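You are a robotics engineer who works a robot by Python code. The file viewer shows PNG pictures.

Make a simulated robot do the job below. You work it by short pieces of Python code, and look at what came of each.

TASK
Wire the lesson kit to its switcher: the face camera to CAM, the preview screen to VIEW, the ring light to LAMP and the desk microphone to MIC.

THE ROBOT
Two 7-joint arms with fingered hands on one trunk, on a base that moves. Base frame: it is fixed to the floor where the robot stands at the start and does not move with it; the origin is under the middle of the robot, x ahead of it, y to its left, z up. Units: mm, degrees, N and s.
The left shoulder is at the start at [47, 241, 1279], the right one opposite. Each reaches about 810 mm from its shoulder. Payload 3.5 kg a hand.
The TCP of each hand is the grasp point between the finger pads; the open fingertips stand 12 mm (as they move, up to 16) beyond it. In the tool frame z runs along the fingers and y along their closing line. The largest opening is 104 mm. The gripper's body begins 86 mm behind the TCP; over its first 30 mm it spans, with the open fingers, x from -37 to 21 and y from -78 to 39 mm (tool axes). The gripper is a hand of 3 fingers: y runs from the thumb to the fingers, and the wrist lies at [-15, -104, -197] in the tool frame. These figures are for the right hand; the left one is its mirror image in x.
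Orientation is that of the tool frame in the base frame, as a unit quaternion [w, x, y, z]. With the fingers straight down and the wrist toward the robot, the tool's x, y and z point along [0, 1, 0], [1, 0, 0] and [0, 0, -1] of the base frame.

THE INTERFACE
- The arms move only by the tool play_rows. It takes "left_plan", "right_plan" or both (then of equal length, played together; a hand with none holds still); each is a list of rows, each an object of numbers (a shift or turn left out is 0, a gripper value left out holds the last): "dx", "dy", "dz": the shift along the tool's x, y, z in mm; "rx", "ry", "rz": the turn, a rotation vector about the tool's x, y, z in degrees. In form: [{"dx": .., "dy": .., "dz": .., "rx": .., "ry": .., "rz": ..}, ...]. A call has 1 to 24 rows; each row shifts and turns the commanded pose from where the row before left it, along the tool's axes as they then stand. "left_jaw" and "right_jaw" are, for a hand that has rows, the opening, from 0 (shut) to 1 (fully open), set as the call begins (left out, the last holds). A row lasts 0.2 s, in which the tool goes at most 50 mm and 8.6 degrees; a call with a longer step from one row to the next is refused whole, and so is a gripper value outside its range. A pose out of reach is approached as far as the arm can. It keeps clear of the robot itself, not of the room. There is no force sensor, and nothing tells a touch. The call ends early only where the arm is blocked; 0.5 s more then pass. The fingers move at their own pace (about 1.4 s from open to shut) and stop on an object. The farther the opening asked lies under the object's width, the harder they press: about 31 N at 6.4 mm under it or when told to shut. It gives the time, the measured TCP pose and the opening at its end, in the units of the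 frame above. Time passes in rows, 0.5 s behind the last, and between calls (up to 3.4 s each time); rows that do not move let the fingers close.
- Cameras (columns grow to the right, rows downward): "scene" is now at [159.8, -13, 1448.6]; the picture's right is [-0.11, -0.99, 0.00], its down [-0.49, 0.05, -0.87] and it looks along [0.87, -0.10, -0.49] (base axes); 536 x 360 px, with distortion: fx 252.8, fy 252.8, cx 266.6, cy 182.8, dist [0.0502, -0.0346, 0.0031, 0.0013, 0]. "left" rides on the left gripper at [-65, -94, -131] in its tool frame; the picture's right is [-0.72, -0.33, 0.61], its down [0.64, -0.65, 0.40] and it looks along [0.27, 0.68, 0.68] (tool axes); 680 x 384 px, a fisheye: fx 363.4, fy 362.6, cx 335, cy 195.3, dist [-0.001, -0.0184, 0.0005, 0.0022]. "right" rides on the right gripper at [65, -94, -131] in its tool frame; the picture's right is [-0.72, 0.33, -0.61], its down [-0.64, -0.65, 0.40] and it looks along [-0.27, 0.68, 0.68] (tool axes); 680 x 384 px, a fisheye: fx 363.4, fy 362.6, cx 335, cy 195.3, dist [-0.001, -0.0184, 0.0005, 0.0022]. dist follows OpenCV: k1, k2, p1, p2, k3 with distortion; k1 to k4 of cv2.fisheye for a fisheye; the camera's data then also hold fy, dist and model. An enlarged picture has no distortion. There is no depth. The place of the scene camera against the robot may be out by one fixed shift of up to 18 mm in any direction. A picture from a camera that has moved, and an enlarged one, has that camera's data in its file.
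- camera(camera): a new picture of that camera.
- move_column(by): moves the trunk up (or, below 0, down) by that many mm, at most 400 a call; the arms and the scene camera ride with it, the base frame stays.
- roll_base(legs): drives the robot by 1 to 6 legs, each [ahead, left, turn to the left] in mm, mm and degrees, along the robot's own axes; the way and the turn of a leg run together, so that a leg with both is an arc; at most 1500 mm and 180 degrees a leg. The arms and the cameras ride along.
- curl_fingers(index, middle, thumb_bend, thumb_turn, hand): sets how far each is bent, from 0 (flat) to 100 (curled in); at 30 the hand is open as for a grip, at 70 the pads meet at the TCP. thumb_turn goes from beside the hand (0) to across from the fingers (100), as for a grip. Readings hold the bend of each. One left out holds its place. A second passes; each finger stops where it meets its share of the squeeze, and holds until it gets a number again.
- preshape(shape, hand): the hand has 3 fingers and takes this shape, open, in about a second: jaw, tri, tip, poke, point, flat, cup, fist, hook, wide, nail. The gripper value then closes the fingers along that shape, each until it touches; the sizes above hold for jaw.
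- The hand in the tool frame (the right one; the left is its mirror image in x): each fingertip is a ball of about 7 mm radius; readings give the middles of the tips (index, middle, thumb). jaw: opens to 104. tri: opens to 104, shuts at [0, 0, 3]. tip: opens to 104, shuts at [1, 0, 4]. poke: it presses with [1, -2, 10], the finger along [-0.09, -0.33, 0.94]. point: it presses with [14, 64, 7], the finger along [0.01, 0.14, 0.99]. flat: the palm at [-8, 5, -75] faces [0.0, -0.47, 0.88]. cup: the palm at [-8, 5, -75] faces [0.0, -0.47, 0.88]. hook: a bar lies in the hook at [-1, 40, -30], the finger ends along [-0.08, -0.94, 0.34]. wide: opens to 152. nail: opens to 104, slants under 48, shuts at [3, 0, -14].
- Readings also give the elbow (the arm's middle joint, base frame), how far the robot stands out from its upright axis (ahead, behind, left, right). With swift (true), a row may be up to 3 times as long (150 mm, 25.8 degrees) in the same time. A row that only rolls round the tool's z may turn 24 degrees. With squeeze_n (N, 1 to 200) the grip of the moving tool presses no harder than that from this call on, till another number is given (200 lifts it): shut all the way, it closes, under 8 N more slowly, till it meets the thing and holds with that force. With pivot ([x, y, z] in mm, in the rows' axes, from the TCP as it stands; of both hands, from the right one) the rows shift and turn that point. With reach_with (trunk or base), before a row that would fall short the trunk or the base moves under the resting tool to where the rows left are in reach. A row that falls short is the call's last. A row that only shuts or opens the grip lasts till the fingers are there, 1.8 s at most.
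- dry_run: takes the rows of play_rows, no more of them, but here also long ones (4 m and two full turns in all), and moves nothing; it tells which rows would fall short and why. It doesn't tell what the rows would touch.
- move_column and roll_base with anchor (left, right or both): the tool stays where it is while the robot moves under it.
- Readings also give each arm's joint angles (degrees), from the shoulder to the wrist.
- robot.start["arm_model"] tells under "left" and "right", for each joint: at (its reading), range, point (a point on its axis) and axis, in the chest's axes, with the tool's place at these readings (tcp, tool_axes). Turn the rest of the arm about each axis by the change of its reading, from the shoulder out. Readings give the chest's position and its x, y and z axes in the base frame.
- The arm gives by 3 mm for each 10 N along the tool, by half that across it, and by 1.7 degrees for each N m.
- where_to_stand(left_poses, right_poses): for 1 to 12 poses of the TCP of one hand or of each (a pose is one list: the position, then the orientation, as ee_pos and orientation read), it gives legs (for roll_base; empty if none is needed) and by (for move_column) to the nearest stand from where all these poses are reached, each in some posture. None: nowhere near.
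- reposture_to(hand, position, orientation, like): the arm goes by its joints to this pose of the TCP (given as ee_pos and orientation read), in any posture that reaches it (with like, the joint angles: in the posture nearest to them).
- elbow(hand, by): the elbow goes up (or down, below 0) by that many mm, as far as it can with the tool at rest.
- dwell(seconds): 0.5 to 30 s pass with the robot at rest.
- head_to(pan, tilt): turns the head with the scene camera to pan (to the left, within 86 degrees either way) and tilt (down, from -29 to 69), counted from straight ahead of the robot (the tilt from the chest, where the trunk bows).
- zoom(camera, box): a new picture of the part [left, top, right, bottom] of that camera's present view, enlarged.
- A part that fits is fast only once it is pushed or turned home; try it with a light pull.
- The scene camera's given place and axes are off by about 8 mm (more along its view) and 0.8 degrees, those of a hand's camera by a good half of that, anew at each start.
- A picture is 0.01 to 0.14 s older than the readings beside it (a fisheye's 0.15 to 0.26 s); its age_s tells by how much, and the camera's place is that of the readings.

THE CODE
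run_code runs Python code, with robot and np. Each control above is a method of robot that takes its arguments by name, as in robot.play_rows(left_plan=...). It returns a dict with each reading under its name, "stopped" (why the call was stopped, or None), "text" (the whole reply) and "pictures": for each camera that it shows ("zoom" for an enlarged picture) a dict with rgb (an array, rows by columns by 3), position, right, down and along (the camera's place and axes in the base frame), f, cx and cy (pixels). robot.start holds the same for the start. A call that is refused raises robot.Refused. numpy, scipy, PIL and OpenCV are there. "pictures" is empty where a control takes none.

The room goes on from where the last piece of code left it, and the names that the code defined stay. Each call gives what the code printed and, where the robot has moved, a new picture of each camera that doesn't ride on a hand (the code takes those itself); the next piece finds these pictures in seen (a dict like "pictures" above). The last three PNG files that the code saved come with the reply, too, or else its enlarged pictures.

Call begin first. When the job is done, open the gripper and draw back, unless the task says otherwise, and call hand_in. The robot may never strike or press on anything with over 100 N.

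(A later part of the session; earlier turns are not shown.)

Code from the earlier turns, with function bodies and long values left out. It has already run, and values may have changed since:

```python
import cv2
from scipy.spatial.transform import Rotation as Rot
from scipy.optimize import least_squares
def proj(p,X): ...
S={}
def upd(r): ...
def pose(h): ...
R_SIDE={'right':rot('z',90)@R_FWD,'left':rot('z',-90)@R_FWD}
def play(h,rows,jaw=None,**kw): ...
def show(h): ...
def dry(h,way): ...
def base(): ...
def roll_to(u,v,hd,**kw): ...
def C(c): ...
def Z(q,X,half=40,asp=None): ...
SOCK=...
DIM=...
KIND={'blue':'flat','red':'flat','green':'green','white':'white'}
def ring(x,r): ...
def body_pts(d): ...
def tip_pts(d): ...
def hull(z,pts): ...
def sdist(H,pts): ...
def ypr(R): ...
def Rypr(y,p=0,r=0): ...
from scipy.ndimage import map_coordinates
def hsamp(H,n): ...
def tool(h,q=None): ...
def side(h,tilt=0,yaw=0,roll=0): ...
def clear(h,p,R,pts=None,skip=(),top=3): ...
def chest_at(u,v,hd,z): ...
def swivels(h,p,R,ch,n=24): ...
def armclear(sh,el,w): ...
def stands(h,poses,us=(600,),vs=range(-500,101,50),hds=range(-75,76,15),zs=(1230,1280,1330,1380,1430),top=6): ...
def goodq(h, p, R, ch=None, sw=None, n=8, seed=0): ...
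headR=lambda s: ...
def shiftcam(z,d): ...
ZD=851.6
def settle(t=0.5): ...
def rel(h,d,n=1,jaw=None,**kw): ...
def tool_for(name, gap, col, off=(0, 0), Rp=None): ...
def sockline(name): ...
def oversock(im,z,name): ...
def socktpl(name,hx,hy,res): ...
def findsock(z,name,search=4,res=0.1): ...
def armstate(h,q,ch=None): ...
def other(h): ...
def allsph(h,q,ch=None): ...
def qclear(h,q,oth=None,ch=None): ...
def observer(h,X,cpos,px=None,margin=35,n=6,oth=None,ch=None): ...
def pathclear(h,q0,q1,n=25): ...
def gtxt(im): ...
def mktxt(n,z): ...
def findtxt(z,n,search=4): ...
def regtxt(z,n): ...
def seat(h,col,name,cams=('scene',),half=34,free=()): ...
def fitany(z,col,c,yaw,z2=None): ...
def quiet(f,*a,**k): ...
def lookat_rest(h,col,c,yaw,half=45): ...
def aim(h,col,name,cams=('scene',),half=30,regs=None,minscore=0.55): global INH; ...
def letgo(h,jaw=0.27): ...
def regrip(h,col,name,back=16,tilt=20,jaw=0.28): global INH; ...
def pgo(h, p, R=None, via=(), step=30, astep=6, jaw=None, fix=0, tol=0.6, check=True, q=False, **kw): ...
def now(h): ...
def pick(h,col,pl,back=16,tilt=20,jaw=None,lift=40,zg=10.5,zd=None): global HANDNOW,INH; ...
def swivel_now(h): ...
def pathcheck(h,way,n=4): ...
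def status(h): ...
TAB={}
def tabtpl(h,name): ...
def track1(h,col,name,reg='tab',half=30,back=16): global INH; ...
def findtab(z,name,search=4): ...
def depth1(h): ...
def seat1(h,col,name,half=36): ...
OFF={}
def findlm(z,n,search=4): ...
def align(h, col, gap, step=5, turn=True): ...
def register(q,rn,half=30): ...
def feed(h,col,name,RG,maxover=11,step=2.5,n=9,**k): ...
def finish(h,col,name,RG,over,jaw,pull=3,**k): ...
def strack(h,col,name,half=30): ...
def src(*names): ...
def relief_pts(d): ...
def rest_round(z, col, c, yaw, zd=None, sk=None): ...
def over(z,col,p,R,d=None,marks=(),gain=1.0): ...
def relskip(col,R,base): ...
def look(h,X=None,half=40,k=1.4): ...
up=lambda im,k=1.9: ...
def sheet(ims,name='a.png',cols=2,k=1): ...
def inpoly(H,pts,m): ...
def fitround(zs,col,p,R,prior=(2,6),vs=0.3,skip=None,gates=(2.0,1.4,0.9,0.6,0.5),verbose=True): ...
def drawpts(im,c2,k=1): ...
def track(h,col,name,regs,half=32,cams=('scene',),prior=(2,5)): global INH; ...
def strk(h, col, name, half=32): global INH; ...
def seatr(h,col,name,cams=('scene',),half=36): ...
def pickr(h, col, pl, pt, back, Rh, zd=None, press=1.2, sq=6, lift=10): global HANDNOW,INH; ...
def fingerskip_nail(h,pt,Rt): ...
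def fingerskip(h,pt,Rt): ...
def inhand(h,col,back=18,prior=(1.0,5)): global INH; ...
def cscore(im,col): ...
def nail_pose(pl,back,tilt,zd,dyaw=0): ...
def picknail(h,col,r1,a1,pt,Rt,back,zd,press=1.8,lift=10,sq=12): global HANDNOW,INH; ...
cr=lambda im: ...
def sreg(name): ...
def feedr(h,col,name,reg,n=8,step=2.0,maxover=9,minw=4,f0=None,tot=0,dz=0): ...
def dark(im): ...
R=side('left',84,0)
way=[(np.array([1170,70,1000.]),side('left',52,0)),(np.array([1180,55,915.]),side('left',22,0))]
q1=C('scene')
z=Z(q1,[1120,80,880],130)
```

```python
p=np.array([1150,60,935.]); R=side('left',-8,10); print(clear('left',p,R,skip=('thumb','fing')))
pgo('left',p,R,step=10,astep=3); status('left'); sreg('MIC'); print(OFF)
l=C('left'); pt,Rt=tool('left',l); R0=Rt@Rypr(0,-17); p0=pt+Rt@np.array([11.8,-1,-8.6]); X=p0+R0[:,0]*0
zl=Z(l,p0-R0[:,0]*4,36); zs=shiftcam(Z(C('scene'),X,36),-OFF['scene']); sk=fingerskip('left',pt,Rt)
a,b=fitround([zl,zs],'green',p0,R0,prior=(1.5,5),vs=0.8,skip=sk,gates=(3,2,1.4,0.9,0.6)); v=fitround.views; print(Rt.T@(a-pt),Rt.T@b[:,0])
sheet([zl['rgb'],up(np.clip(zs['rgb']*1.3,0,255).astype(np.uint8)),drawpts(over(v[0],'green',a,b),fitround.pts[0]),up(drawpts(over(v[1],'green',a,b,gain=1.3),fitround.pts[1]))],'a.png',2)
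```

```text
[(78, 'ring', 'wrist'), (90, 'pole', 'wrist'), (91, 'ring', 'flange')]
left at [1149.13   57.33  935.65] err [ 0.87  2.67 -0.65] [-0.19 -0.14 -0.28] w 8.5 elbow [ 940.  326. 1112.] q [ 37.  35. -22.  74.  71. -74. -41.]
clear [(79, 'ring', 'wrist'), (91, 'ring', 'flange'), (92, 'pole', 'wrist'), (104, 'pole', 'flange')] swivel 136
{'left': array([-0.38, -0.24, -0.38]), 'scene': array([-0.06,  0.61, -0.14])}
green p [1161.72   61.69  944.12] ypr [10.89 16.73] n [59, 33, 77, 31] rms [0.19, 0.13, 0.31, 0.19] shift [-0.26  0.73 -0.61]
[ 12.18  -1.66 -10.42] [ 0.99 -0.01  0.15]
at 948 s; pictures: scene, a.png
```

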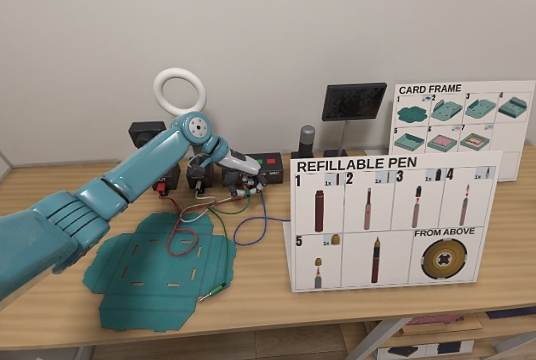

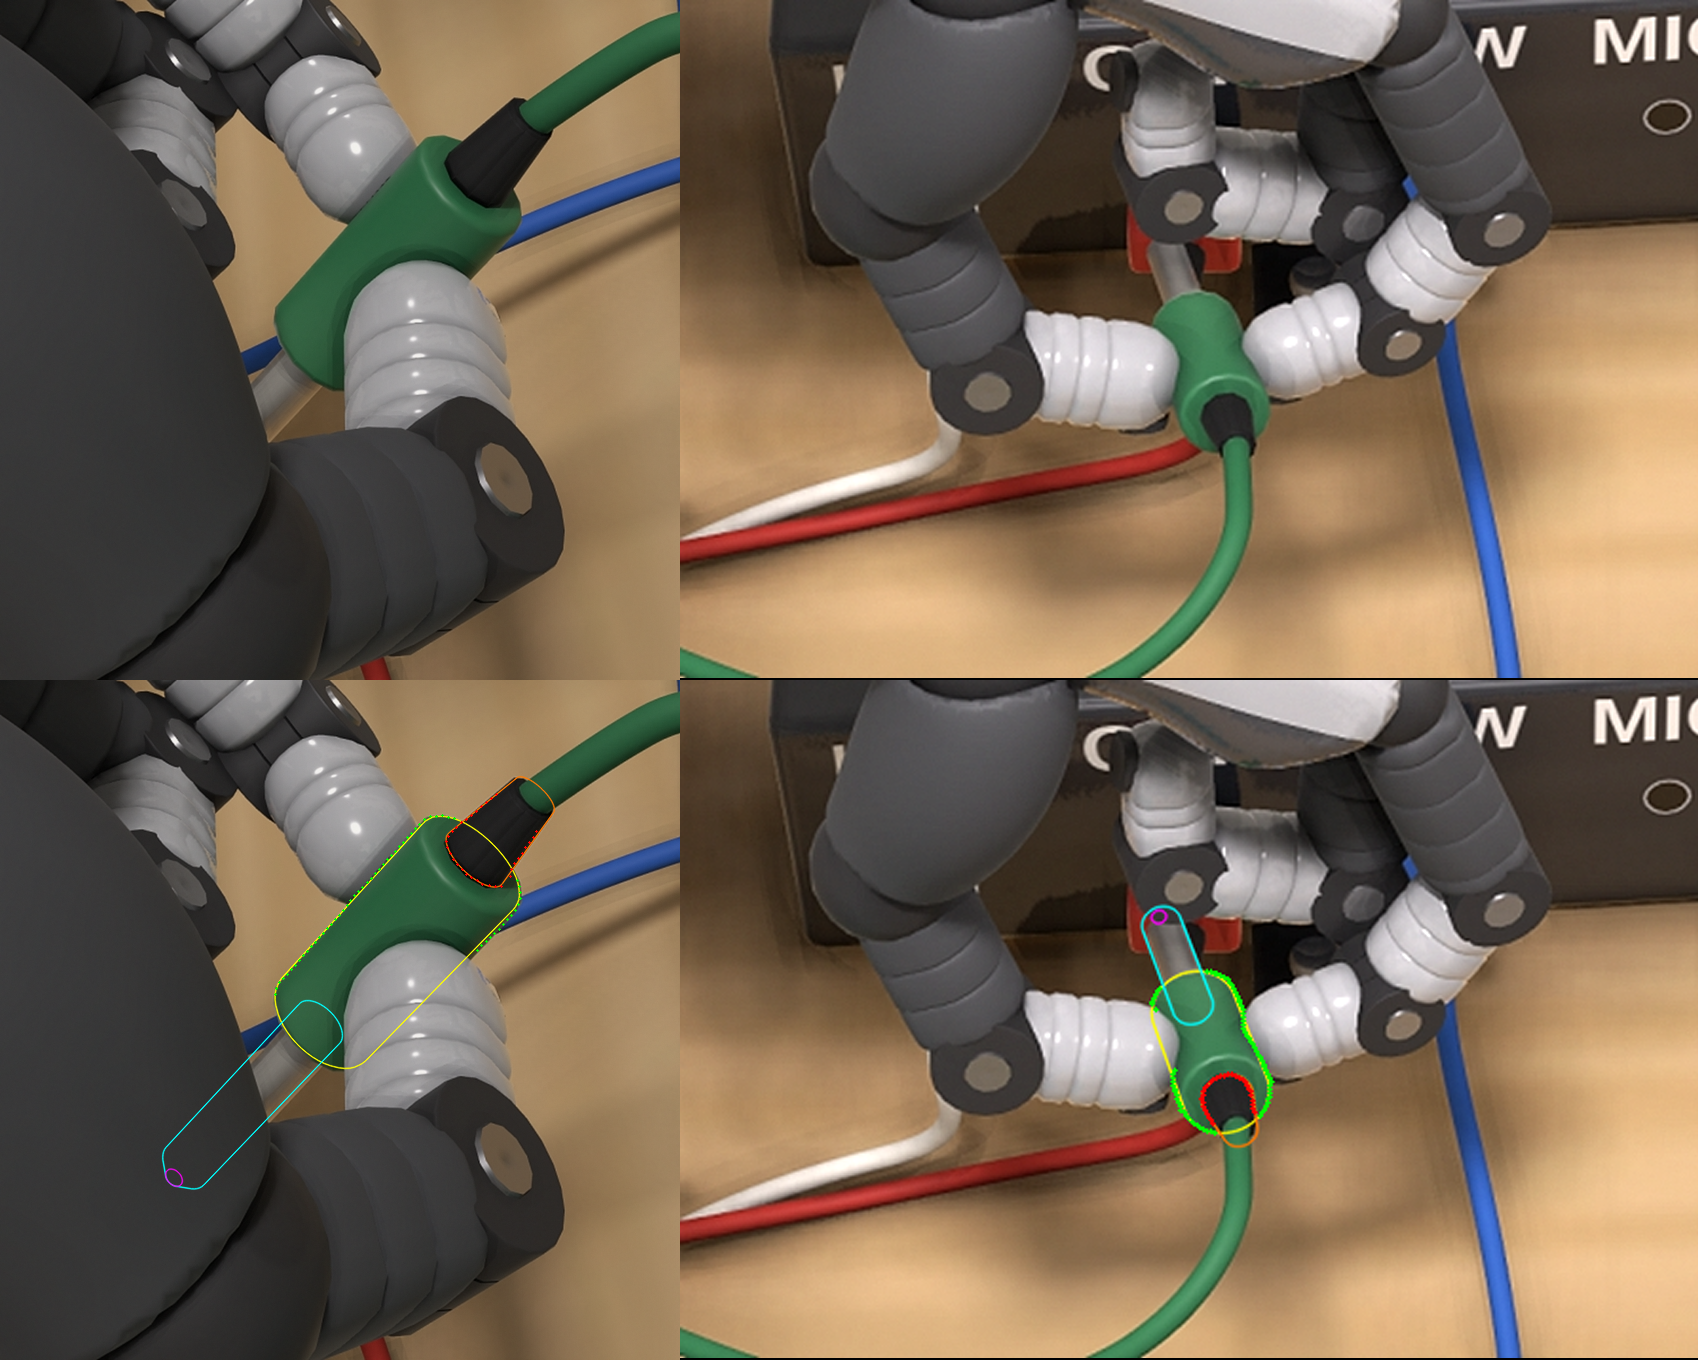

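```python
def cedges(z,pt,nn,s,gate,inside=None,minc=14):
    im=cv2.GaussianBlur(z['rgb'].astype(np.float32),(0,0),0.6); m=max(gate/s,1.5); t=np.arange(-m-1.5,m+1.51,0.25); Q=pt[:,None]+nn[:,None]*t[None,:,None]
    pr=np.stack([map_coordinates(im[...,k],[Q[...,1],Q[...,0]],order=1,mode='nearest') for k in range(3)],-1)
    gr=np.linalg.norm(pr[:,:-12]-pr[:,12:],axis=2); k=gr.argmax(1); mx=gr.max(1); ok=(mx>minc)&(k>0)&(k<gr.shape[1]-1)
    w=np.clip(gr-0.7*mx[:,None],0,None)*(np.abs(np.arange(gr.shape[1])[None]-k[:,None])<9); tt=(w*t[6:-6]).sum(1)/(w.sum(1)+1e-9); P=pt+nn*tt[:,None]
    if inside is not None:
        Qi=P-nn*max(0.7/s,2); ok&=map_coordinates(inside,[Qi[:,1],Qi[:,0]],order=1,mode='nearest')>0.5
    return P,ok
def finefit(zs,col,p,R,prior=(2,6,6),vs=0.3,skip=None,gates=(0.9,0.6,0.45),free=(),pin=None,verbose=True,wrel=0.5):
    # prior: position mm, pitch deg, yaw deg; pin=(point in the plug frame, where it is, sigma mm) ties the pinch point
    d0=dict(DIM[KIND[col]]); p=np.array(p,float); nv=len(zs); nf=len(free); sc=[np.linalg.norm(p-z['position'])/z['f'] for z in zs]
    Sc=[(cscore(z['rgb'],col),dark(z['rgb'])) for z in zs]
    Sc=[(a,b,(1-np.clip(a*2,0,1))*np.clip((cv2.GaussianBlur(z['rgb'].astype(np.float32),(0,0),1).sum(2)-170)/60,0,1)) for (a,b),z in zip(Sc,zs)]
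    x=np.concatenate([np.zeros(5),[d0[k] for k in free],np.zeros(3*(nv-1))]); pw=np.array([1/prior[0]]*3+[1/prior[1],1/prior[2]])
    def un(x):
        d=dict(d0); d.update(zip(free,x[5:5+nf])); return p+x[:3],R@Rot.from_rotvec(np.radians([0,x[3],x[4]])).as_matrix(),(body_pts(d),relief_pts(d),tip_pts(d)),d
    def views(x): return [zs[0]]+[shiftcam(z,o) for z,o in zip(zs[1:],x[5+nf:].reshape(-1,3))]
    for g in gates:
        a,b,Ps,d=un(x); cc=[]; cab=np.concatenate([ring(-d['L']-d['rl']+2.0,3.2),ring(-d['L']-d['rl']-6,4)])
        for z,ss,s in zip(views(x),Sc,sc):
            Hb,Hr,Ht,Hc=[hull(z,a+P@b.T) for P in Ps+(cab,)]; behind=(z['position']-a)@b[:,0]<-d['L']; c2=[]
            for part,H in enumerate((Hb,Hr,Ht)):
                pt,nn=hsamp(H,(120,50,90)[part]); P,ok=cedges(z,pt,nn,s,g,ss[part])
                if skip is not None: ok&=~skip(z,pt,a-b[:,0]*(d['L']/2,d['L'],-d['tl']/2)[part])
                if part==0: ok&=~inpoly(Hr,pt,0.6/s)&~inpoly(Ht,pt,0.4/s)
                elif part==1: ok&=~inpoly(Hc,pt,0)&(behind|~inpoly(Hb,pt,0.3/s))
                else: ok&=~inpoly(Hb,pt,1.0/s)
                c2.append(P[ok])
            cc.append(c2)
        def dist(x):
            a,b,Ps,_=un(x); return [sdist(hull(z,a+P@b.T),c)*s*w if len(c) else np.zeros(0) for z,c2,s in zip(views(x),cc,sc) for P,c,w in zip(Ps,c2,(1,wrel,1))]
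        def f(x):
            r=dist(x)+[x[:5]*pw*0.3,x[5+nf:]/vs*0.3]
            if pin is not None: a,b,_,_=un(x); r.append((a+b@pin[0]-pin[1])/pin[2]*0.3)
            return np.concatenate(r)
        def J(x,h=0.02): return np.stack([(f(x+h*e)-f(x-h*e))/(2*h) for e in np.eye(len(x))],1)
        n_=sum(len(c) for c2 in cc for c in c2)
        def loss(zz):
            r=np.empty((3,len(zz))); r[0]=np.log1p(zz); r[1]=1/(1+zz); r[2]=-r[1]**2; r[0,n_:]=zz[n_:]; r[1,n_:]=1; r[2,n_:]=0; return r
        x=least_squares(f,x,jac=J,loss=loss,f_scale=g/3,max_nfev=15).x
    a,b,_,d=un(x); es=dist(x); finefit.views=views(x); finefit.pts=cc
    if verbose: print(col,'p',a,'yp',ypr(b)[:2],'n',[len(e) for e in es],'rms',[round(float(np.sqrt(np.mean(e**2))),2) if len(e) else None for e in es],'shift',x[5+nf:],{k:round(float(d[k]),2) for k in free})
    return a,b
def drawpts(im,c2,k=1):
    for c,cl in zip(c2,((255,0,255),(255,0,0),(0,0,255))):
        for q_ in c: cv2.circle(im,(int(round(q_[0])),int(round(q_[1]))),1,cl,-1)
    return im
a2_,b2_=finefit(v,'green',a,b,vs=0.5,skip=sk,free=('L','D','td')); print(Rt.T@(a2_-pt),Rt.T@b2_[:,0]); w=finefit.views
sheet([up(drawpts(w[0]['rgb'].copy(),finefit.pts[0]),1.3),up(drawpts(np.clip(w[1]['rgb']*1.3,0,255).astype(np.uint8),finefit.pts[1])[80:300,160:380],4)],'a.png',2)
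```

```text
green p [1162.06   61.75  943.32] yp [10.21 18.67] n [59, 33, 0, 66, 31, 25] rms [0.09, 0.04, None, 0.1, 0.05, 0.02] shift [-0.09  0.15 -0.07] {'L': 28.81, 'D': 13.81, 'td': 6.33}
[12.62 -1.65 -9.67] [0.98 0.   0.18]
at 948 s; pictures: a.png
```

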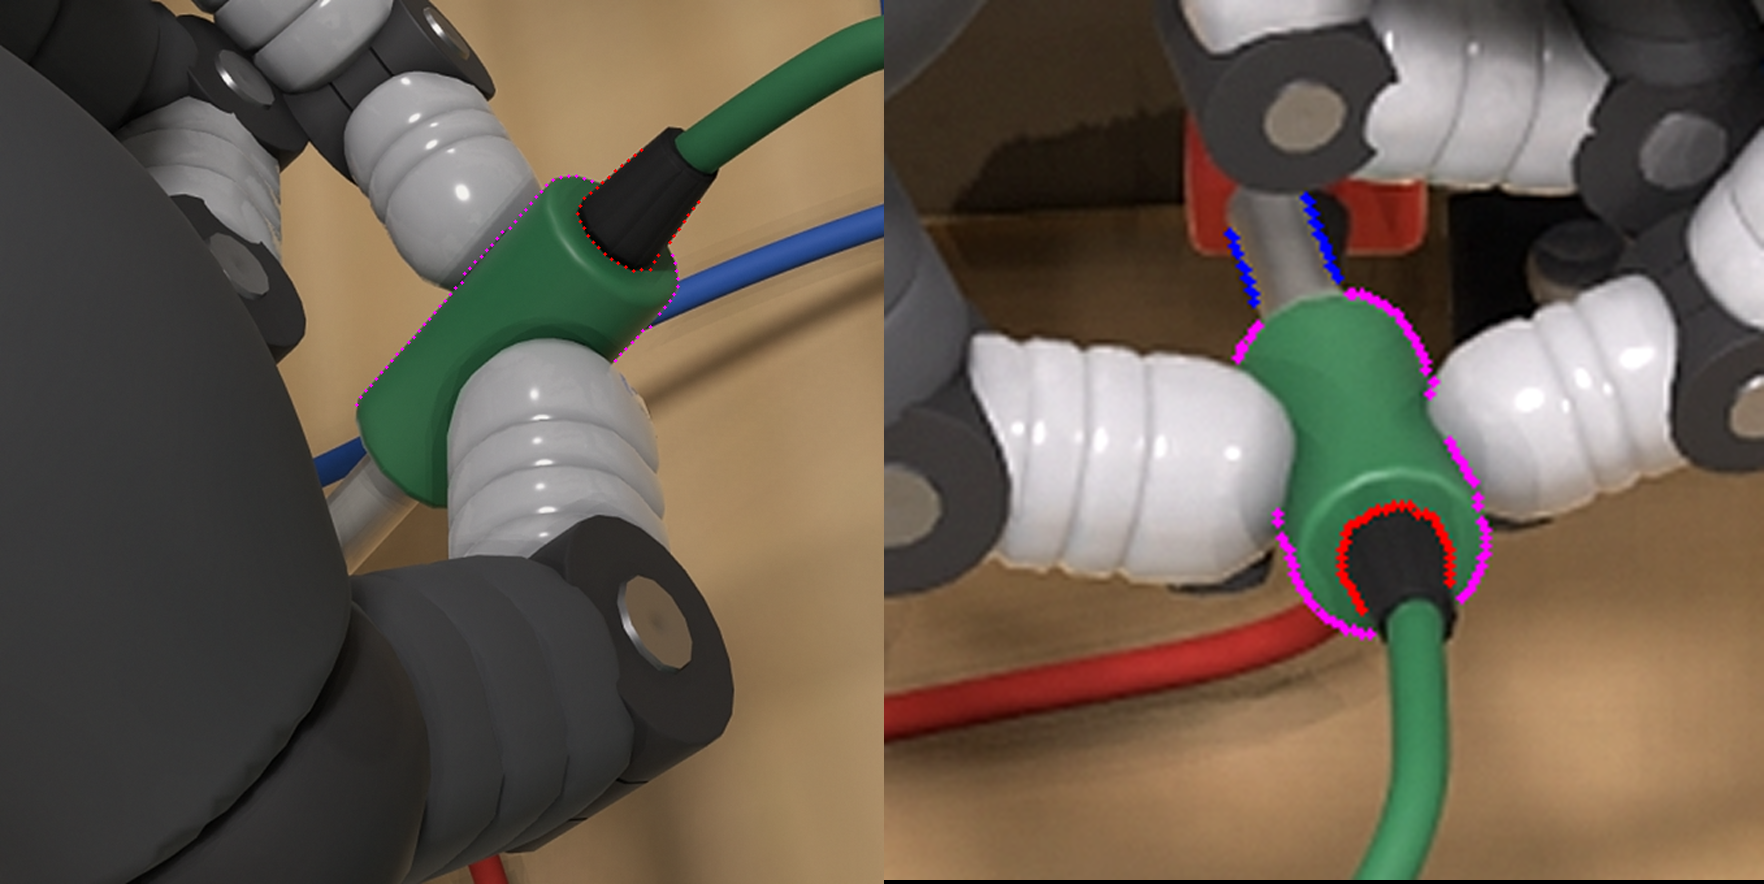

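```python
DIM['green'].update(L=28.3,D=13.75)
a2_,b2_=finefit(v,'green',a2_,b2_,vs=0.5,free=('L','D','td','rd0','rd1')); print(Rt.T@(a2_-pt),Rt.T@b2_[:,0]); w=finefit.views; P_=finefit.pts
a3,b3=finefit([zl],'green',a2_,b2_,prior=(1,6,6)); print('own only',Rt.T@(a3-pt),Rt.T@b3[:,0])
sheet([up(drawpts(w[0]['rgb'].copy(),P_[0]),1.3),up(drawpts(np.clip(w[1]['rgb']*1.3,0,255).astype(np.uint8),P_[1])[80:300,160:380],4)],'a.png',2)
```

```text
green p [1161.93   61.58  943.24] yp [10.24 18.54] n [67, 33, 17, 64, 31, 25] rms [0.09, 0.04, 0.09, 0.09, 0.03, 0.03] shift [-0.15 -0.   -0.16] {'L': 28.54, 'D': 13.84, 'td': 6.33, 'rd0': 7.62, 'rd1': 5.71}
[12.49 -1.51 -9.57] [0.98 0.   0.18]
green p [1161.62   61.85  943.73] yp [10.58 18.13] n [68, 33, 18] rms [0.1, 0.04, 0.12] shift [] {}
own only [ 12.16  -1.83 -10.02] [ 0.98 -0.    0.17]
at 948 s; pictures: a.png
```

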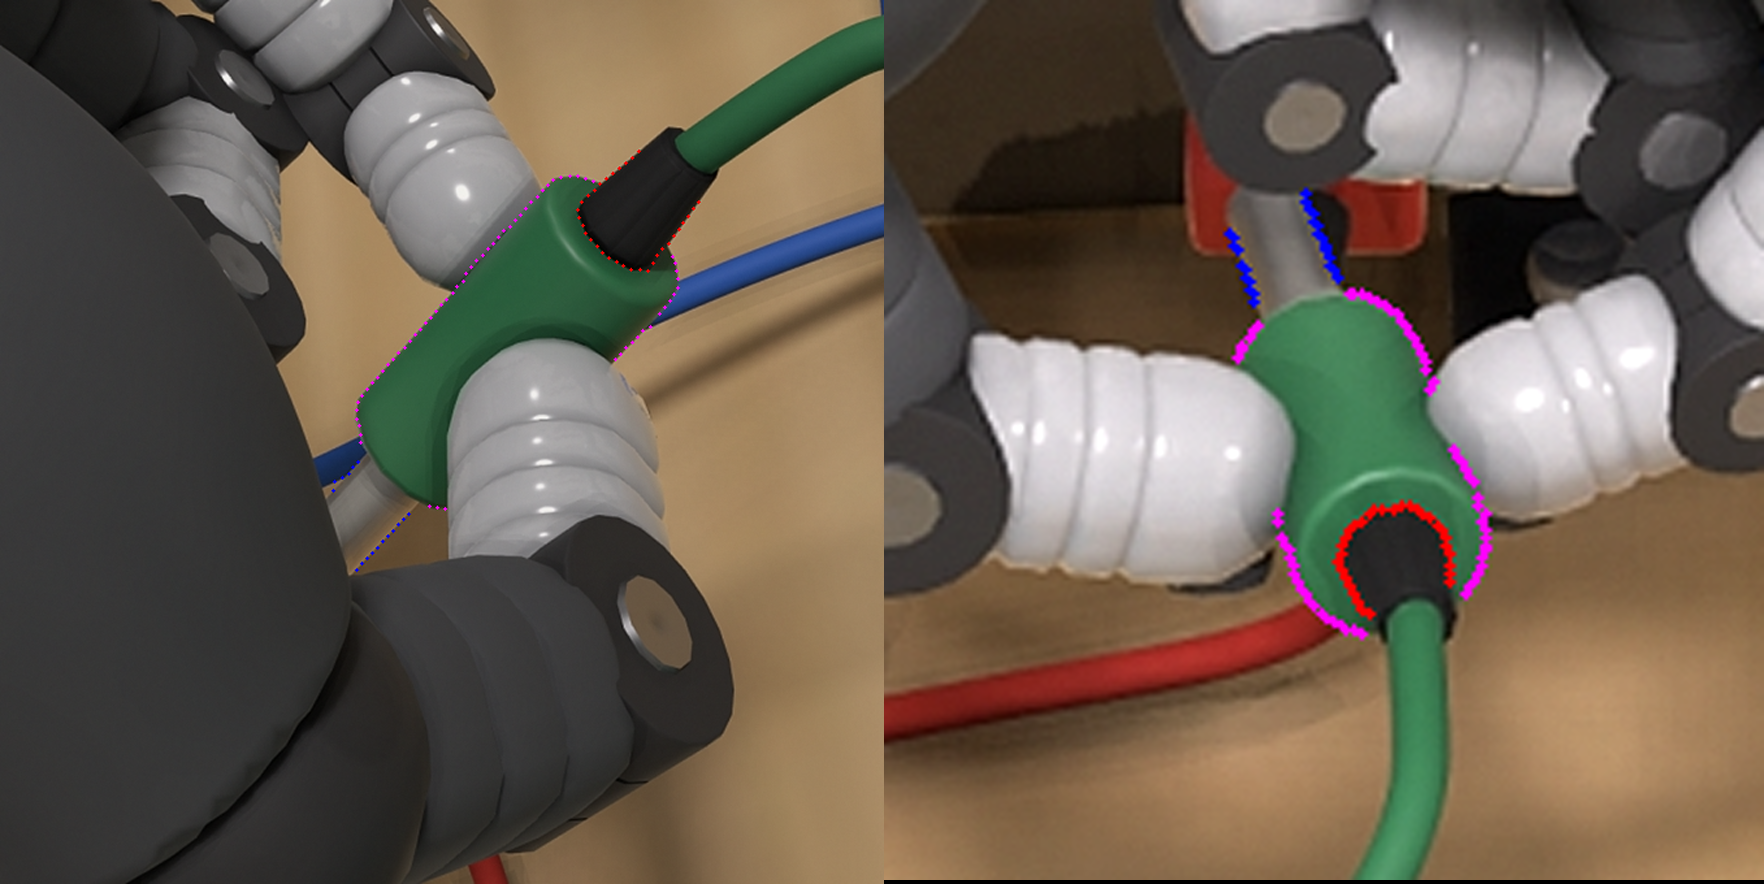

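```python
DIM['green'].update(L=28.5,D=13.83,rd0=7.6,rd1=5.7); INH=(Rt.T@(a2_-pt),Rt.T@b2_); PINCH=INH[0]-16*INH[1][:,0]; print(PINCH)
def nailat(name,gap,tilt,dv=0,dz=0):
    Rh=side('left',tilt,0); return np.array(SOCK[name])+[-(gap+30+16),dv,dz]-Rh@PINCH,Rh
Rh=side('left',25,0); poses=[nailat('MOUT',15,22),nailat('MOUT',-30,20),nailat('MOUT',12,22,-30),(np.array([1190,-50,ZD+7])-Rh@PINCH,Rh)]
for p,R in poses: print(p.round(),clear('left',p,R,skip=('thumb','fing'),top=4))
for s_ in stands('left',poses,us=(600,640),vs=range(-50,101,50),hds=(-60,-45,-30),zs=(1280,1330,1380,1430),top=14): print(s_)
```

```text
[ -3.24  -1.54 -12.48]
[1215. -125.  870.] [(45, 'poster', 'wrist'), (59, 'micbox', 'palm'), (60, 'poster', 'cam'), (67, 'gusset', 'cam')]
[1260. -125.  870.] [(20, 'mic', 'palm'), (24, 'micbox', 'palm'), (34, 'mic', 'flange'), (47, 'scrbox', 'palm')]
[1218. -155.  870.] [(40, 'gusset', 'cam'), (48, 'poster', 'wrist'), (58, 'micbox', 'palm'), (60, 'scrbox', 'palm')]
[1198.  -52.  849.] [(53, 'desk', 'palm'), (60, 'gusset', 'palm'), (64, 'foot', 'palm'), (66, 'poster', 'wrist')]
(34, array([34., 37., 36., 34.]), 402, 640, -50, -60, 1280)
(34, array([34., 37., 34., 30.]), 436, 640, -50, -60, 1330)
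(31, array([32., 35., 31., 25.]), 474, 640, -50, -60, 1380)
(31, array([31., 38., 40., 39.]), 411, 640, 0, -60, 1280)
(31, array([31., 37., 37., 35.]), 446, 640, 0, -60, 1330)
(29, array([29., 34., 33., 30.]), 483, 640, 0, -60, 1380)
(27, array([29., 32., 27., 20.]), 510, 640, -50, -60, 1430)
(27, array([27., 36., 41., 43.]), 426, 640, 50, -60, 1280)
(26, array([26., 28., 28., 27.]), 436, 600, -50, -60, 1280)
(26, array([26., 30., 29., 24.]), 519, 640, 0, -60, 1430)
(26, array([26., 35., 38., 38.]), 460, 640, 50, -60, 1330)
(25, array([25., 28., 26., 23.]), 468, 600, -50, -60, 1330)
(25, array([25., 31., 34., 35.]), 436, 640, -50, -45, 1280)
(25, array([25., 30., 31., 29.]), 471, 640, -50, -45, 1330)
at 948 s; pictures: none, as the robot has not moved
```

```python
ch=chest_at(640,10,-60,1310)
for p,R in [nailat('MOUT',15,18),nailat('MOUT',12,18,-30),nailat('MOUT',-30,20),poses[3]]:
    L_,sw=swivels('left',p,R,ch); q_,pts=goodq('left',p,R,ch=ch); print(round(L_),[round(armclear(*s[1:])) for s in sw],q_.round(),clear('left',p,R,skip=('thumb','fing'),top=2))
p=np.array([1185,15,915.]); R=side('left',14,0); pathcheck('left',[(p,R)],2)
pgo('left',p,R,step=10,astep=3); print(upd(robot.elbow(hand='left',by=100))['stopped']); status('left')
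roll_to(640,10,-60,anchor='left'); status('left'); show('left')
```

```text
404 [41, 49, 52, 52, 49, 37, 5] [ -6.  22.  21. 104.  40. -64. -52.] [(55, 'micbox', 'palm'), (55, 'poster', 'wrist')]
415 [41, 47, 48, 45, 40, 25, -11] [ -0.  21.  18. 101.  36. -65. -51.] [(44, 'gusset', 'cam'), (54, 'micbox', 'palm')]
434 [72, 79, 82, 80, 73, 56, 13] [ -0.  24.  23.  95.  42. -63. -59.] [(20, 'mic', 'palm'), (24, 'micbox', 'palm')]
380 [53, 70, 77, 79, 75, 67, 46] [-33.  46.  10. 110.  35. -32. -24.] [(53, 'desk', 'palm'), (60, 'gusset', 'palm')]
[1167.   36.  925.] [(89, 'ring', 'wrist'), (100, 'ring', 'flange')] L 496 [109, 108, 109, 111, 115, 119, 122]
[1185.   15.  915.] [(102, 'switcher', 'palm'), (103, 'ring', 'wrist')] L 497 [116, 118, 118, 121, 125, 123, 114]
left at [1185.79   16.02  914.6 ] err [-0.79 -1.02  0.4 ] [-0.01  0.09  0.12] w 8.5 elbow [ 940.  302. 1102.] q [ 38.  31. -28.  74.  60. -61. -55.]
None
clear [(102, 'ring', 'wrist'), (102, 'switcher', 'palm'), (109, 'poster', 'palm'), (111, 'poster', 'flange')] swivel 90
base [640.96   8.36] hd -60.3 chest [ 651.    -10.23 1311.  ] bow 3.4 out [310.0, 262.0, 598.0, 481.0] travel [-405.0, 349.0]
clear [(102, 'ring', 'wrist'), (102, 'switcher', 'palm'), (109, 'poster', 'palm'), (109, 'ring', 'fore')] swivel 50
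left tcp [1185.37   15.58  915.4 ] y [ 0. -1.  0.] z [ 0.24 -0.   -0.97] w 8.5 elbow [1094.92  294.24 1324.2 ] wrist [1152.49  120.29 1109.83] q [68.9, 106.4, -117.8, 118.1, 9.7, -5.9, 40.9]
at 960 s; pictures: scene
```

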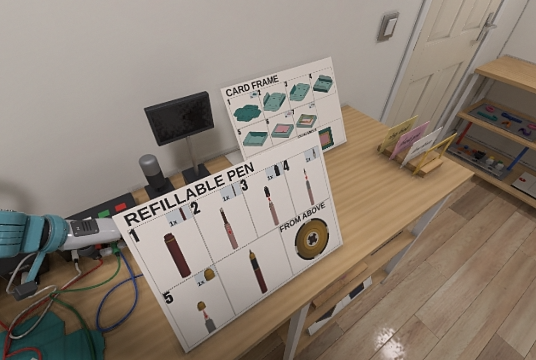

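```python
def own(h,col,back=16,sig=0.6,show_=True,pr=(3,8,3)):
    global INH
    l=C(h); pt,Rt=tool(h,l); p1=pt+Rt@INH[0]; R0=Rt@INH[1]; z=Z(l,p1-R0[:,0]*5,36)
    a,b=fitround([z],col,p1,R0,prior=(0.8,6),skip=fingerskip(h,pt,Rt),verbose=False,gates=(3,2,1.2))
    a,b=finefit([z],col,a,b,prior=pr,pin=(np.array([-back,0,0.]),pt+Rt@PINCH,sig),verbose=False)
    INH=(Rt.T@(a-pt),Rt.T@b); ax=INH[1][:,0]; own.l=l; own.z=z; own.pose=(a,b); own.tool=(pt,Rt)
    print('in hand',INH[0],'pinch',INH[0]-back*ax,'tilt',round(np.degrees(np.arcsin(ax[2])),1),'yaw',round(np.degrees(np.arcsin(ax[1])),1),'tip',INH[0]+30*ax,'world yp',ypr(b)[:2].round(1),'n',[len(c) for c in finefit.pts[0]],'w',S[h+'_width'])
    return drawpts(over(z,col,a,b,gain=1.2),finefit.pts[0])
Rh=side('left',21,0); p=np.array([1188,-48,ZD+7])-Rh@PINCH; way=[(p+[0,25,45],Rh),(p+[0,0,7],Rh)]; pathcheck('left',way,2)
pgo('left',*way[-1],via=way[:-1],step=10,astep=3); status('left'); ims=[own('left','green')]
for k in range(3):
    rel('left',[0,0,-2.6],n=2); settle(); ims.append(own('left','green')); pt,Rt=now('left'); print('  pinch over desk',(pt+Rt@PINCH)[2]-ZD)
sheet(ims,'a.png',2)
```

```text
[1190.   -4.  904.] [(94, 'switcher', 'palm'), (95, 'poster', 'wrist')] L 349 [98, 108, 114, 114, 109, 99, 75]
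[1196.  -25.  893.] [(76, 'poster', 'wrist'), (87, 'gusset', 'palm')] L 353 [77, 87, 94, 95, 91, 82, 62]
[1196.  -37.  874.] [(72, 'poster', 'wrist'), (76, 'gusset', 'palm')] L 366 [68, 79, 86, 88, 84, 75, 54]
[1196.  -50.  855.] [(61, 'desk', 'palm'), (66, 'gusset', 'palm')] L 380 [59, 73, 80, 82, 79, 70, 47]
left at [1194.67  -49.21  856.01] err [ 0.83 -0.33 -0.9 ] [-0.12  0.19 -0.03] w 7.6 elbow [1150.  207. 1280.] q [  86.   85. -144.  110.  -32.  -25.   87.]
clear [(62, 'desk', 'palm'), (65, 'gusset', 'palm'), (68, 'poster', 'wrist'), (73, 'foot', 'palm')] swivel 43
in hand [12.26 -1.27 -9.27] pinch [ -3.46  -1.34 -12.25] tilt 10.7 yaw 0.3 tip [41.73 -1.14 -3.7 ] world yp [ -0.3 -10.5] n [66, 22, 16] w 7.6
in hand [12.28 -1.14 -9.32] pinch [ -3.44  -1.36 -12.3 ] tilt 10.7 yaw 0.8 tip [41.75 -0.74 -3.75] world yp [ -0.8 -10.5] n [66, 25, 17] w 7.6
  pinch over desk 12.368735411967918
in hand [12.28 -1.05 -9.27] pinch [ -3.43  -1.38 -12.28] tilt 10.9 yaw 1.2 tip [41.74 -0.45 -3.62] world yp [ -1.2 -10.3] n [67, 23, 18] w 8.2
  pinch over desk 9.225496799644475
in hand [12.55 -0.78 -8.49] pinch [ -2.91  -1.52 -12.56] tilt 14.7 yaw 2.6 tip [41.53  0.6  -0.86] world yp [-2.7 -6.4] n [66, 27, 23] w 8.4
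  pinch over desk 7.3472739498428155
at 966 s; pictures: scene, a.png
```

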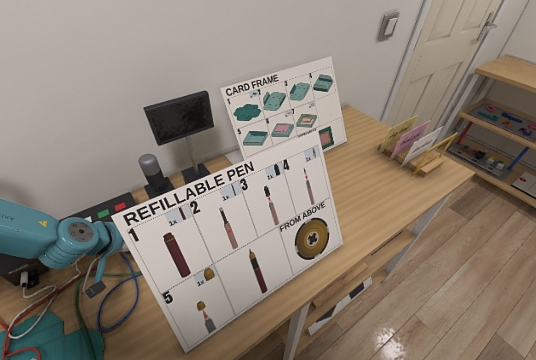

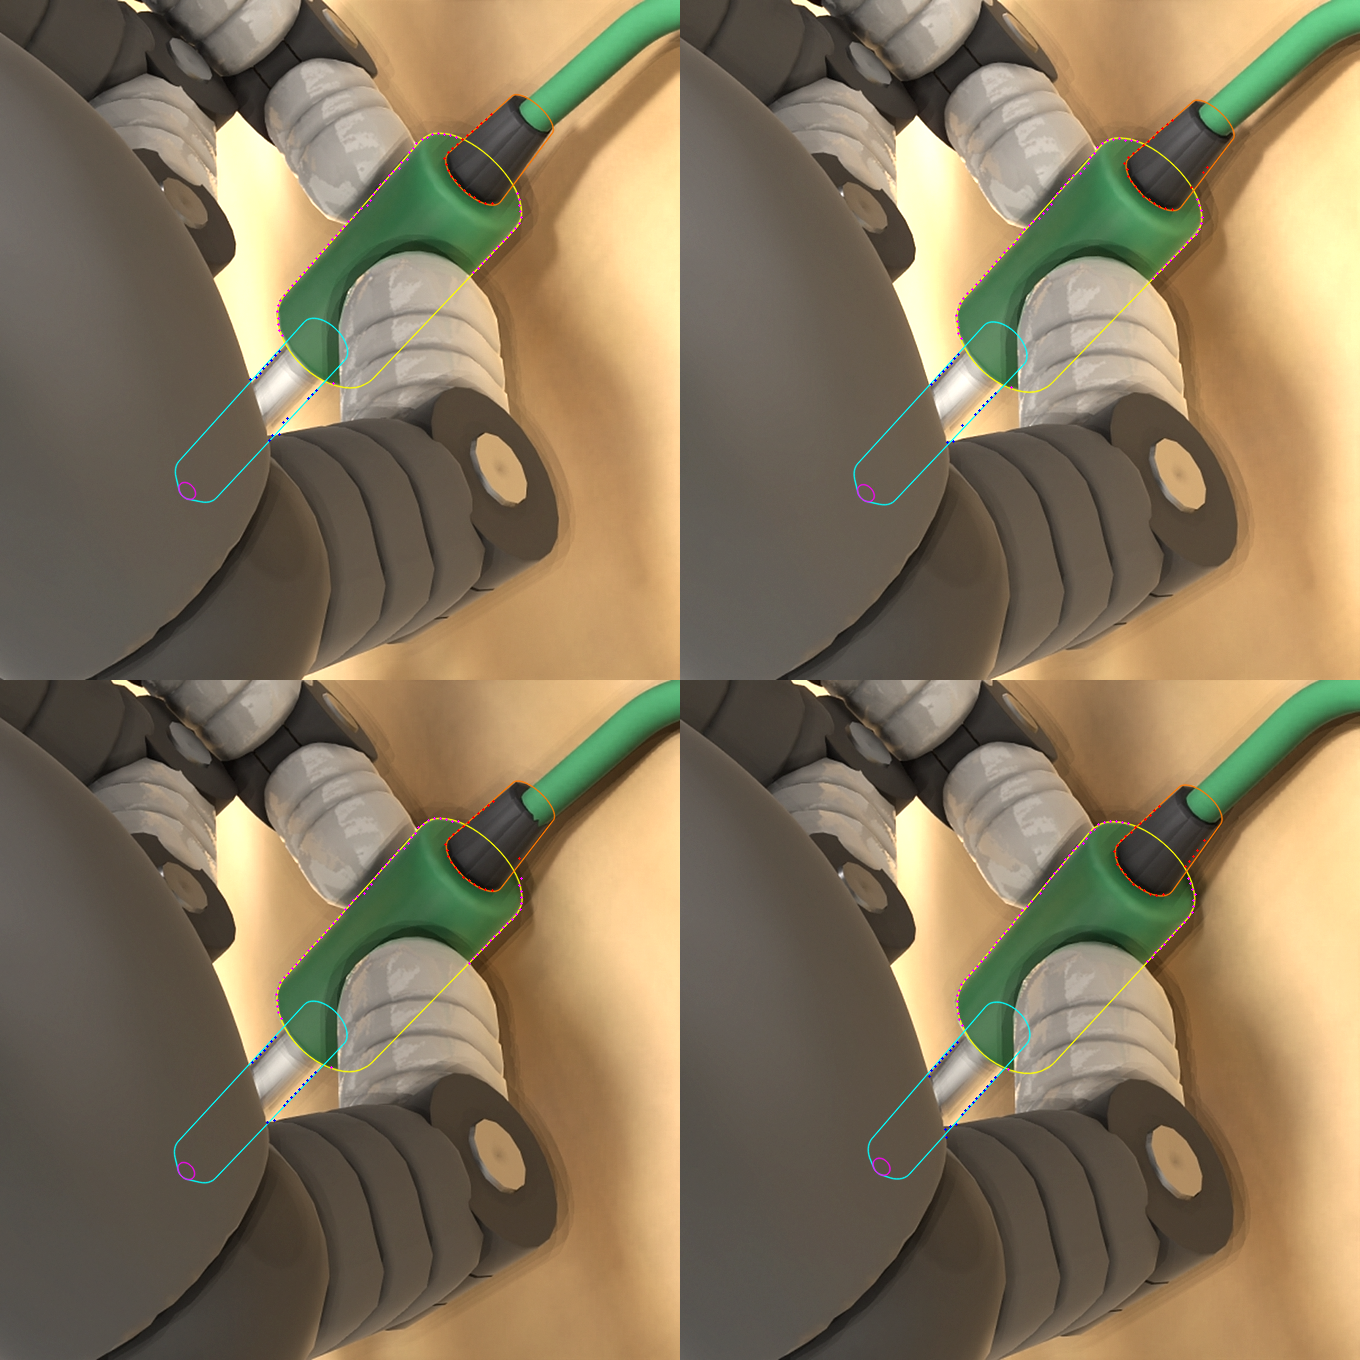

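```python
play('left',[dict(dx=0)]*2,jaw=0.0,squeeze_n=5); rel('left',[0,0,-1.6],n=2); settle(1.5); ims=[own('left','green')]
play('left',[dict(dx=0)]*3,jaw=0.0,squeeze_n=16); settle(); rel('left',[0,0,24],n=5); settle(); ims.append(own('left','green'))
upd(robot.elbow(hand='left',by=-130)); status('left'); show('left'); ims.append(own('left','green'))
sheet(ims,'a.png',3)
```

```text
in hand [11.38 -1.13 -6.58] pinch [ -3.5   -1.56 -12.45] tilt 21.5 yaw 1.6 tip [39.28 -0.31  4.42] world yp [-1.6  0.4] n [66, 22, 24] w 8.9
in hand [11.36 -2.55 -6.93] pinch [ -3.97  -1.86 -11.46] tilt 16.4 yaw -2.4 tip [40.11 -3.83  1.56] world yp [ 2.5 -4.8] n [65, 22, 18] w 7.3
clear [(64, 'poster', 'wrist'), (69, 'gusset', 'palm'), (73, 'poster', 'fore'), (75, 'desk', 'palm')] swivel 49
left tcp [1195.24  -49.82  869.7 ] y [ 0. -1.  0.] z [ 0.36  0.   -0.93] w 7.7 elbow [1140.77  229.09 1278.4 ] wrist [1138.12   54.17 1058.84] q [87.1, 90.6, -138.7, 114.6, -18.7, -22.2, 70.6]
in hand [11.82 -1.94 -7.16] pinch [ -3.56  -1.99 -11.58] tilt 16.0 yaw 0.2 tip [40.65 -1.85  1.13] world yp [-0.1 -5.2] n [66, 24, 19] w 7.7
at 975 s; pictures: scene, a.png
```

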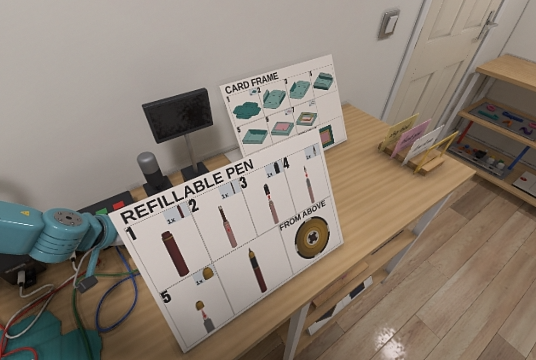

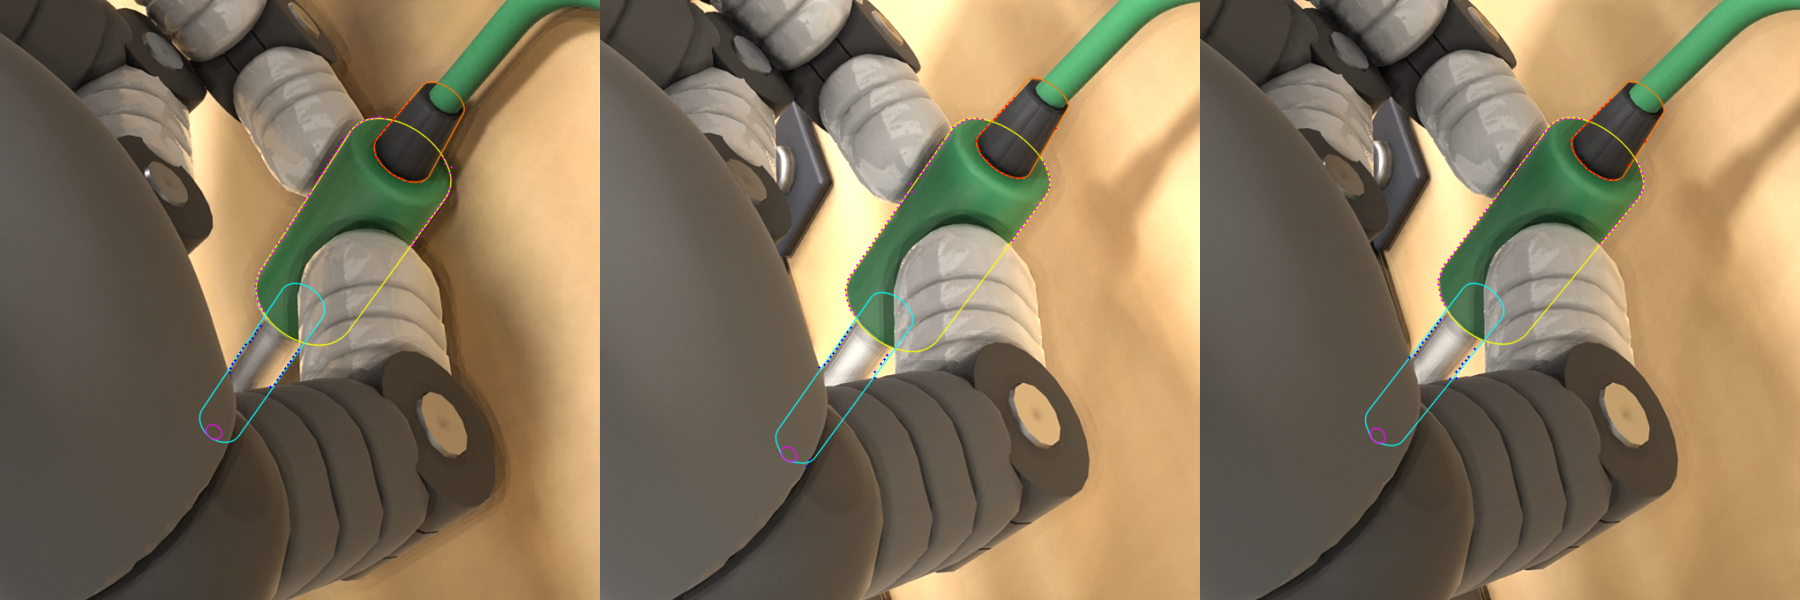

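```python
l=C('left'); pt,Rt=tool('left',l); b=Rt@INH[1]; tip=pt+Rt@(INH[0]+INH[1][:,0]*30); ex=b[:,0]; ey=np.cross([0,0,1],ex); ez=np.cross(ex,ey)
im=np.ascontiguousarray(np.clip(cv2.resize(l['rgb'],None,fx=2.5,fy=2.5,interpolation=cv2.INTER_CUBIC)*1.5,0,255).astype(np.uint8))
for gap,dv,dz in((0,0,0),(5,-15,0),(5,-25,0),(5,-35,0),(5,25,0),(5,40,0),(5,0,15),(5,15,15),(5,30,15),(5,-10,15),(5,-15,25),(20,0,0),(20,-12,0),(35,0,0)):
    u_,v_=(proj(l,tip+gap*ex-dv*ey-dz*ez)+.5)*2.5; cv2.circle(im,(int(u_),int(v_)),12,(255,0,0),2); cv2.putText(im,f'{gap},{dv},{dz}',(int(u_)+12,int(v_)),0,0.45,(255,255,0),1,cv2.LINE_AA)
sheet([up(im[450:,450:1150],1.5)],'a.png',1); print(TAB.keys())
```

```text
dict_keys(['VIDEO'])
at 975 s; pictures: a.png
```

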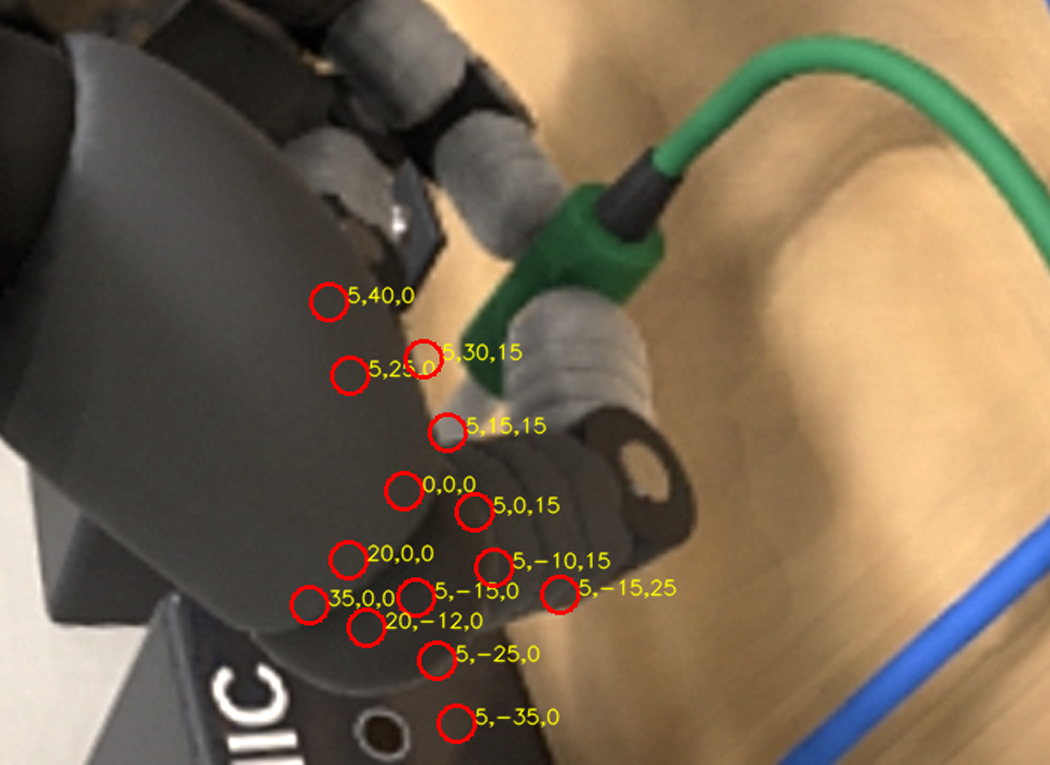

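```python
P1=tool_for('MOUT',8,'green',off=(32,17)); P2=tool_for('MOUT',8,'green',off=(-35,0)); P3=tool_for('MOUT',3,'green'); P4=tool_for('MOUT',-34,'green')
print(P1[0],ypr(P1[1]@R_SIDE['left'].T)); pathcheck('left',[P1,P2,P3,P4],2); print(dry('left',[P1,P2,P3,P4]))
```

```text
[1221.13  -93.42  887.65] [  0.36 -16.05  -0.  ]
[1208.  -72.  879.] [(60, 'poster', 'wrist'), (66, 'micbox', 'palm')] L 375 [55, 64, 69, 70, 67, 59, 34]
[1221.  -93.  888.] [(52, 'mic', 'palm'), (59, 'micbox', 'palm')] L 389 [61, 67, 70, 69, 64, 55, 23]
[1221. -127.  879.] [(52, 'mic', 'palm'), (53, 'micbox', 'palm')] L 402 [52, 58, 59, 58, 53, 41, 5]
[1221. -160.  871.] [(43, 'gusset', 'cam'), (50, 'scrbox', 'palm')] L 418 [48, 55, 54, 51, 45, 28, -11]
[1224. -143.  871.] [(46, 'micbox', 'palm'), (52, 'mic', 'palm')] L 414 [52, 58, 60, 57, 51, 36, -1]
[1226. -125.  871.] [(44, 'micbox', 'palm'), (47, 'mic', 'palm')] L 411 [55, 63, 65, 65, 59, 45, 9]
[1245. -125.  871.] [(29, 'mic', 'palm'), (31, 'micbox', 'palm')] L 425 [70, 77, 80, 78, 71, 54, 11]
[1263. -125.  871.] [(10, 'mic', 'palm'), (21, 'micbox', 'palm')] L 440 [80, 85, 82, 90, 81, 61, 15]
every row is in reach
left fingertips at the last pose, as now bent (base frame): [[1184.0, -443.0, 884.0], [1186.0, -431.0, 930.0], [1189.0, -420.0, 885.0]]
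at 975 s; pictures: scene
```

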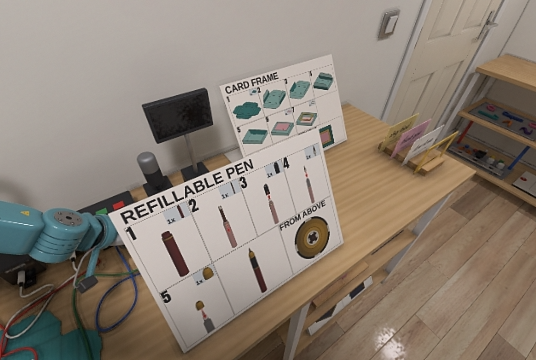

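```python
pgo('left',*P1,step=10,astep=3); status('left'); i0=own('left','green'); l=own.l; pt,Rt=own.tool
zk=Z(l,np.array(SOCK['MOUT']),30); off,mx,d=findsock(zk,'MOUT'); off=off-d*(off@d)
V1=dict(c=Rt.T@(l['position']-pt),d=Rt.T@d,X=Rt.T@(np.array(SOCK['MOUT'])+off-pt),R=Rt,pose=pose('left'),mx=mx); print(off,V1['X'])
sheet([i0,oversock(np.clip(zk['rgb']*1.5,0,255).astype(np.uint8),shiftcam(zk,-off),'MOUT')],'a.png',2)
```

```text
left at [1221.29  -92.99  887.45] err [-0.16 -0.42  0.2 ] [ 0.17 -0.32  0.14] w 7.7 elbow [1151.  210. 1277.] q [  93.   86. -136.  108.   16.  -14.   45.]
clear [(52, 'mic', 'palm'), (59, 'micbox', 'palm'), (67, 'poster', 'wrist'), (69, 'poster', 'cam')] swivel 58
in hand [11.98 -1.97 -7.59] pinch [ -3.47  -2.11 -11.75] tilt 15.1 yaw 0.5 tip [40.95 -1.71  0.21] world yp [-0.3 -0.6] n [67, 33, 20] w 7.7
MOUT seen off by [-0. -1.] score 0.8 view dir [ 0.66 -0.56 -0.51]
[-0.34  0.28 -0.74] [43.11 30.17 19.79]
at 978 s; pictures: scene, a.png
```

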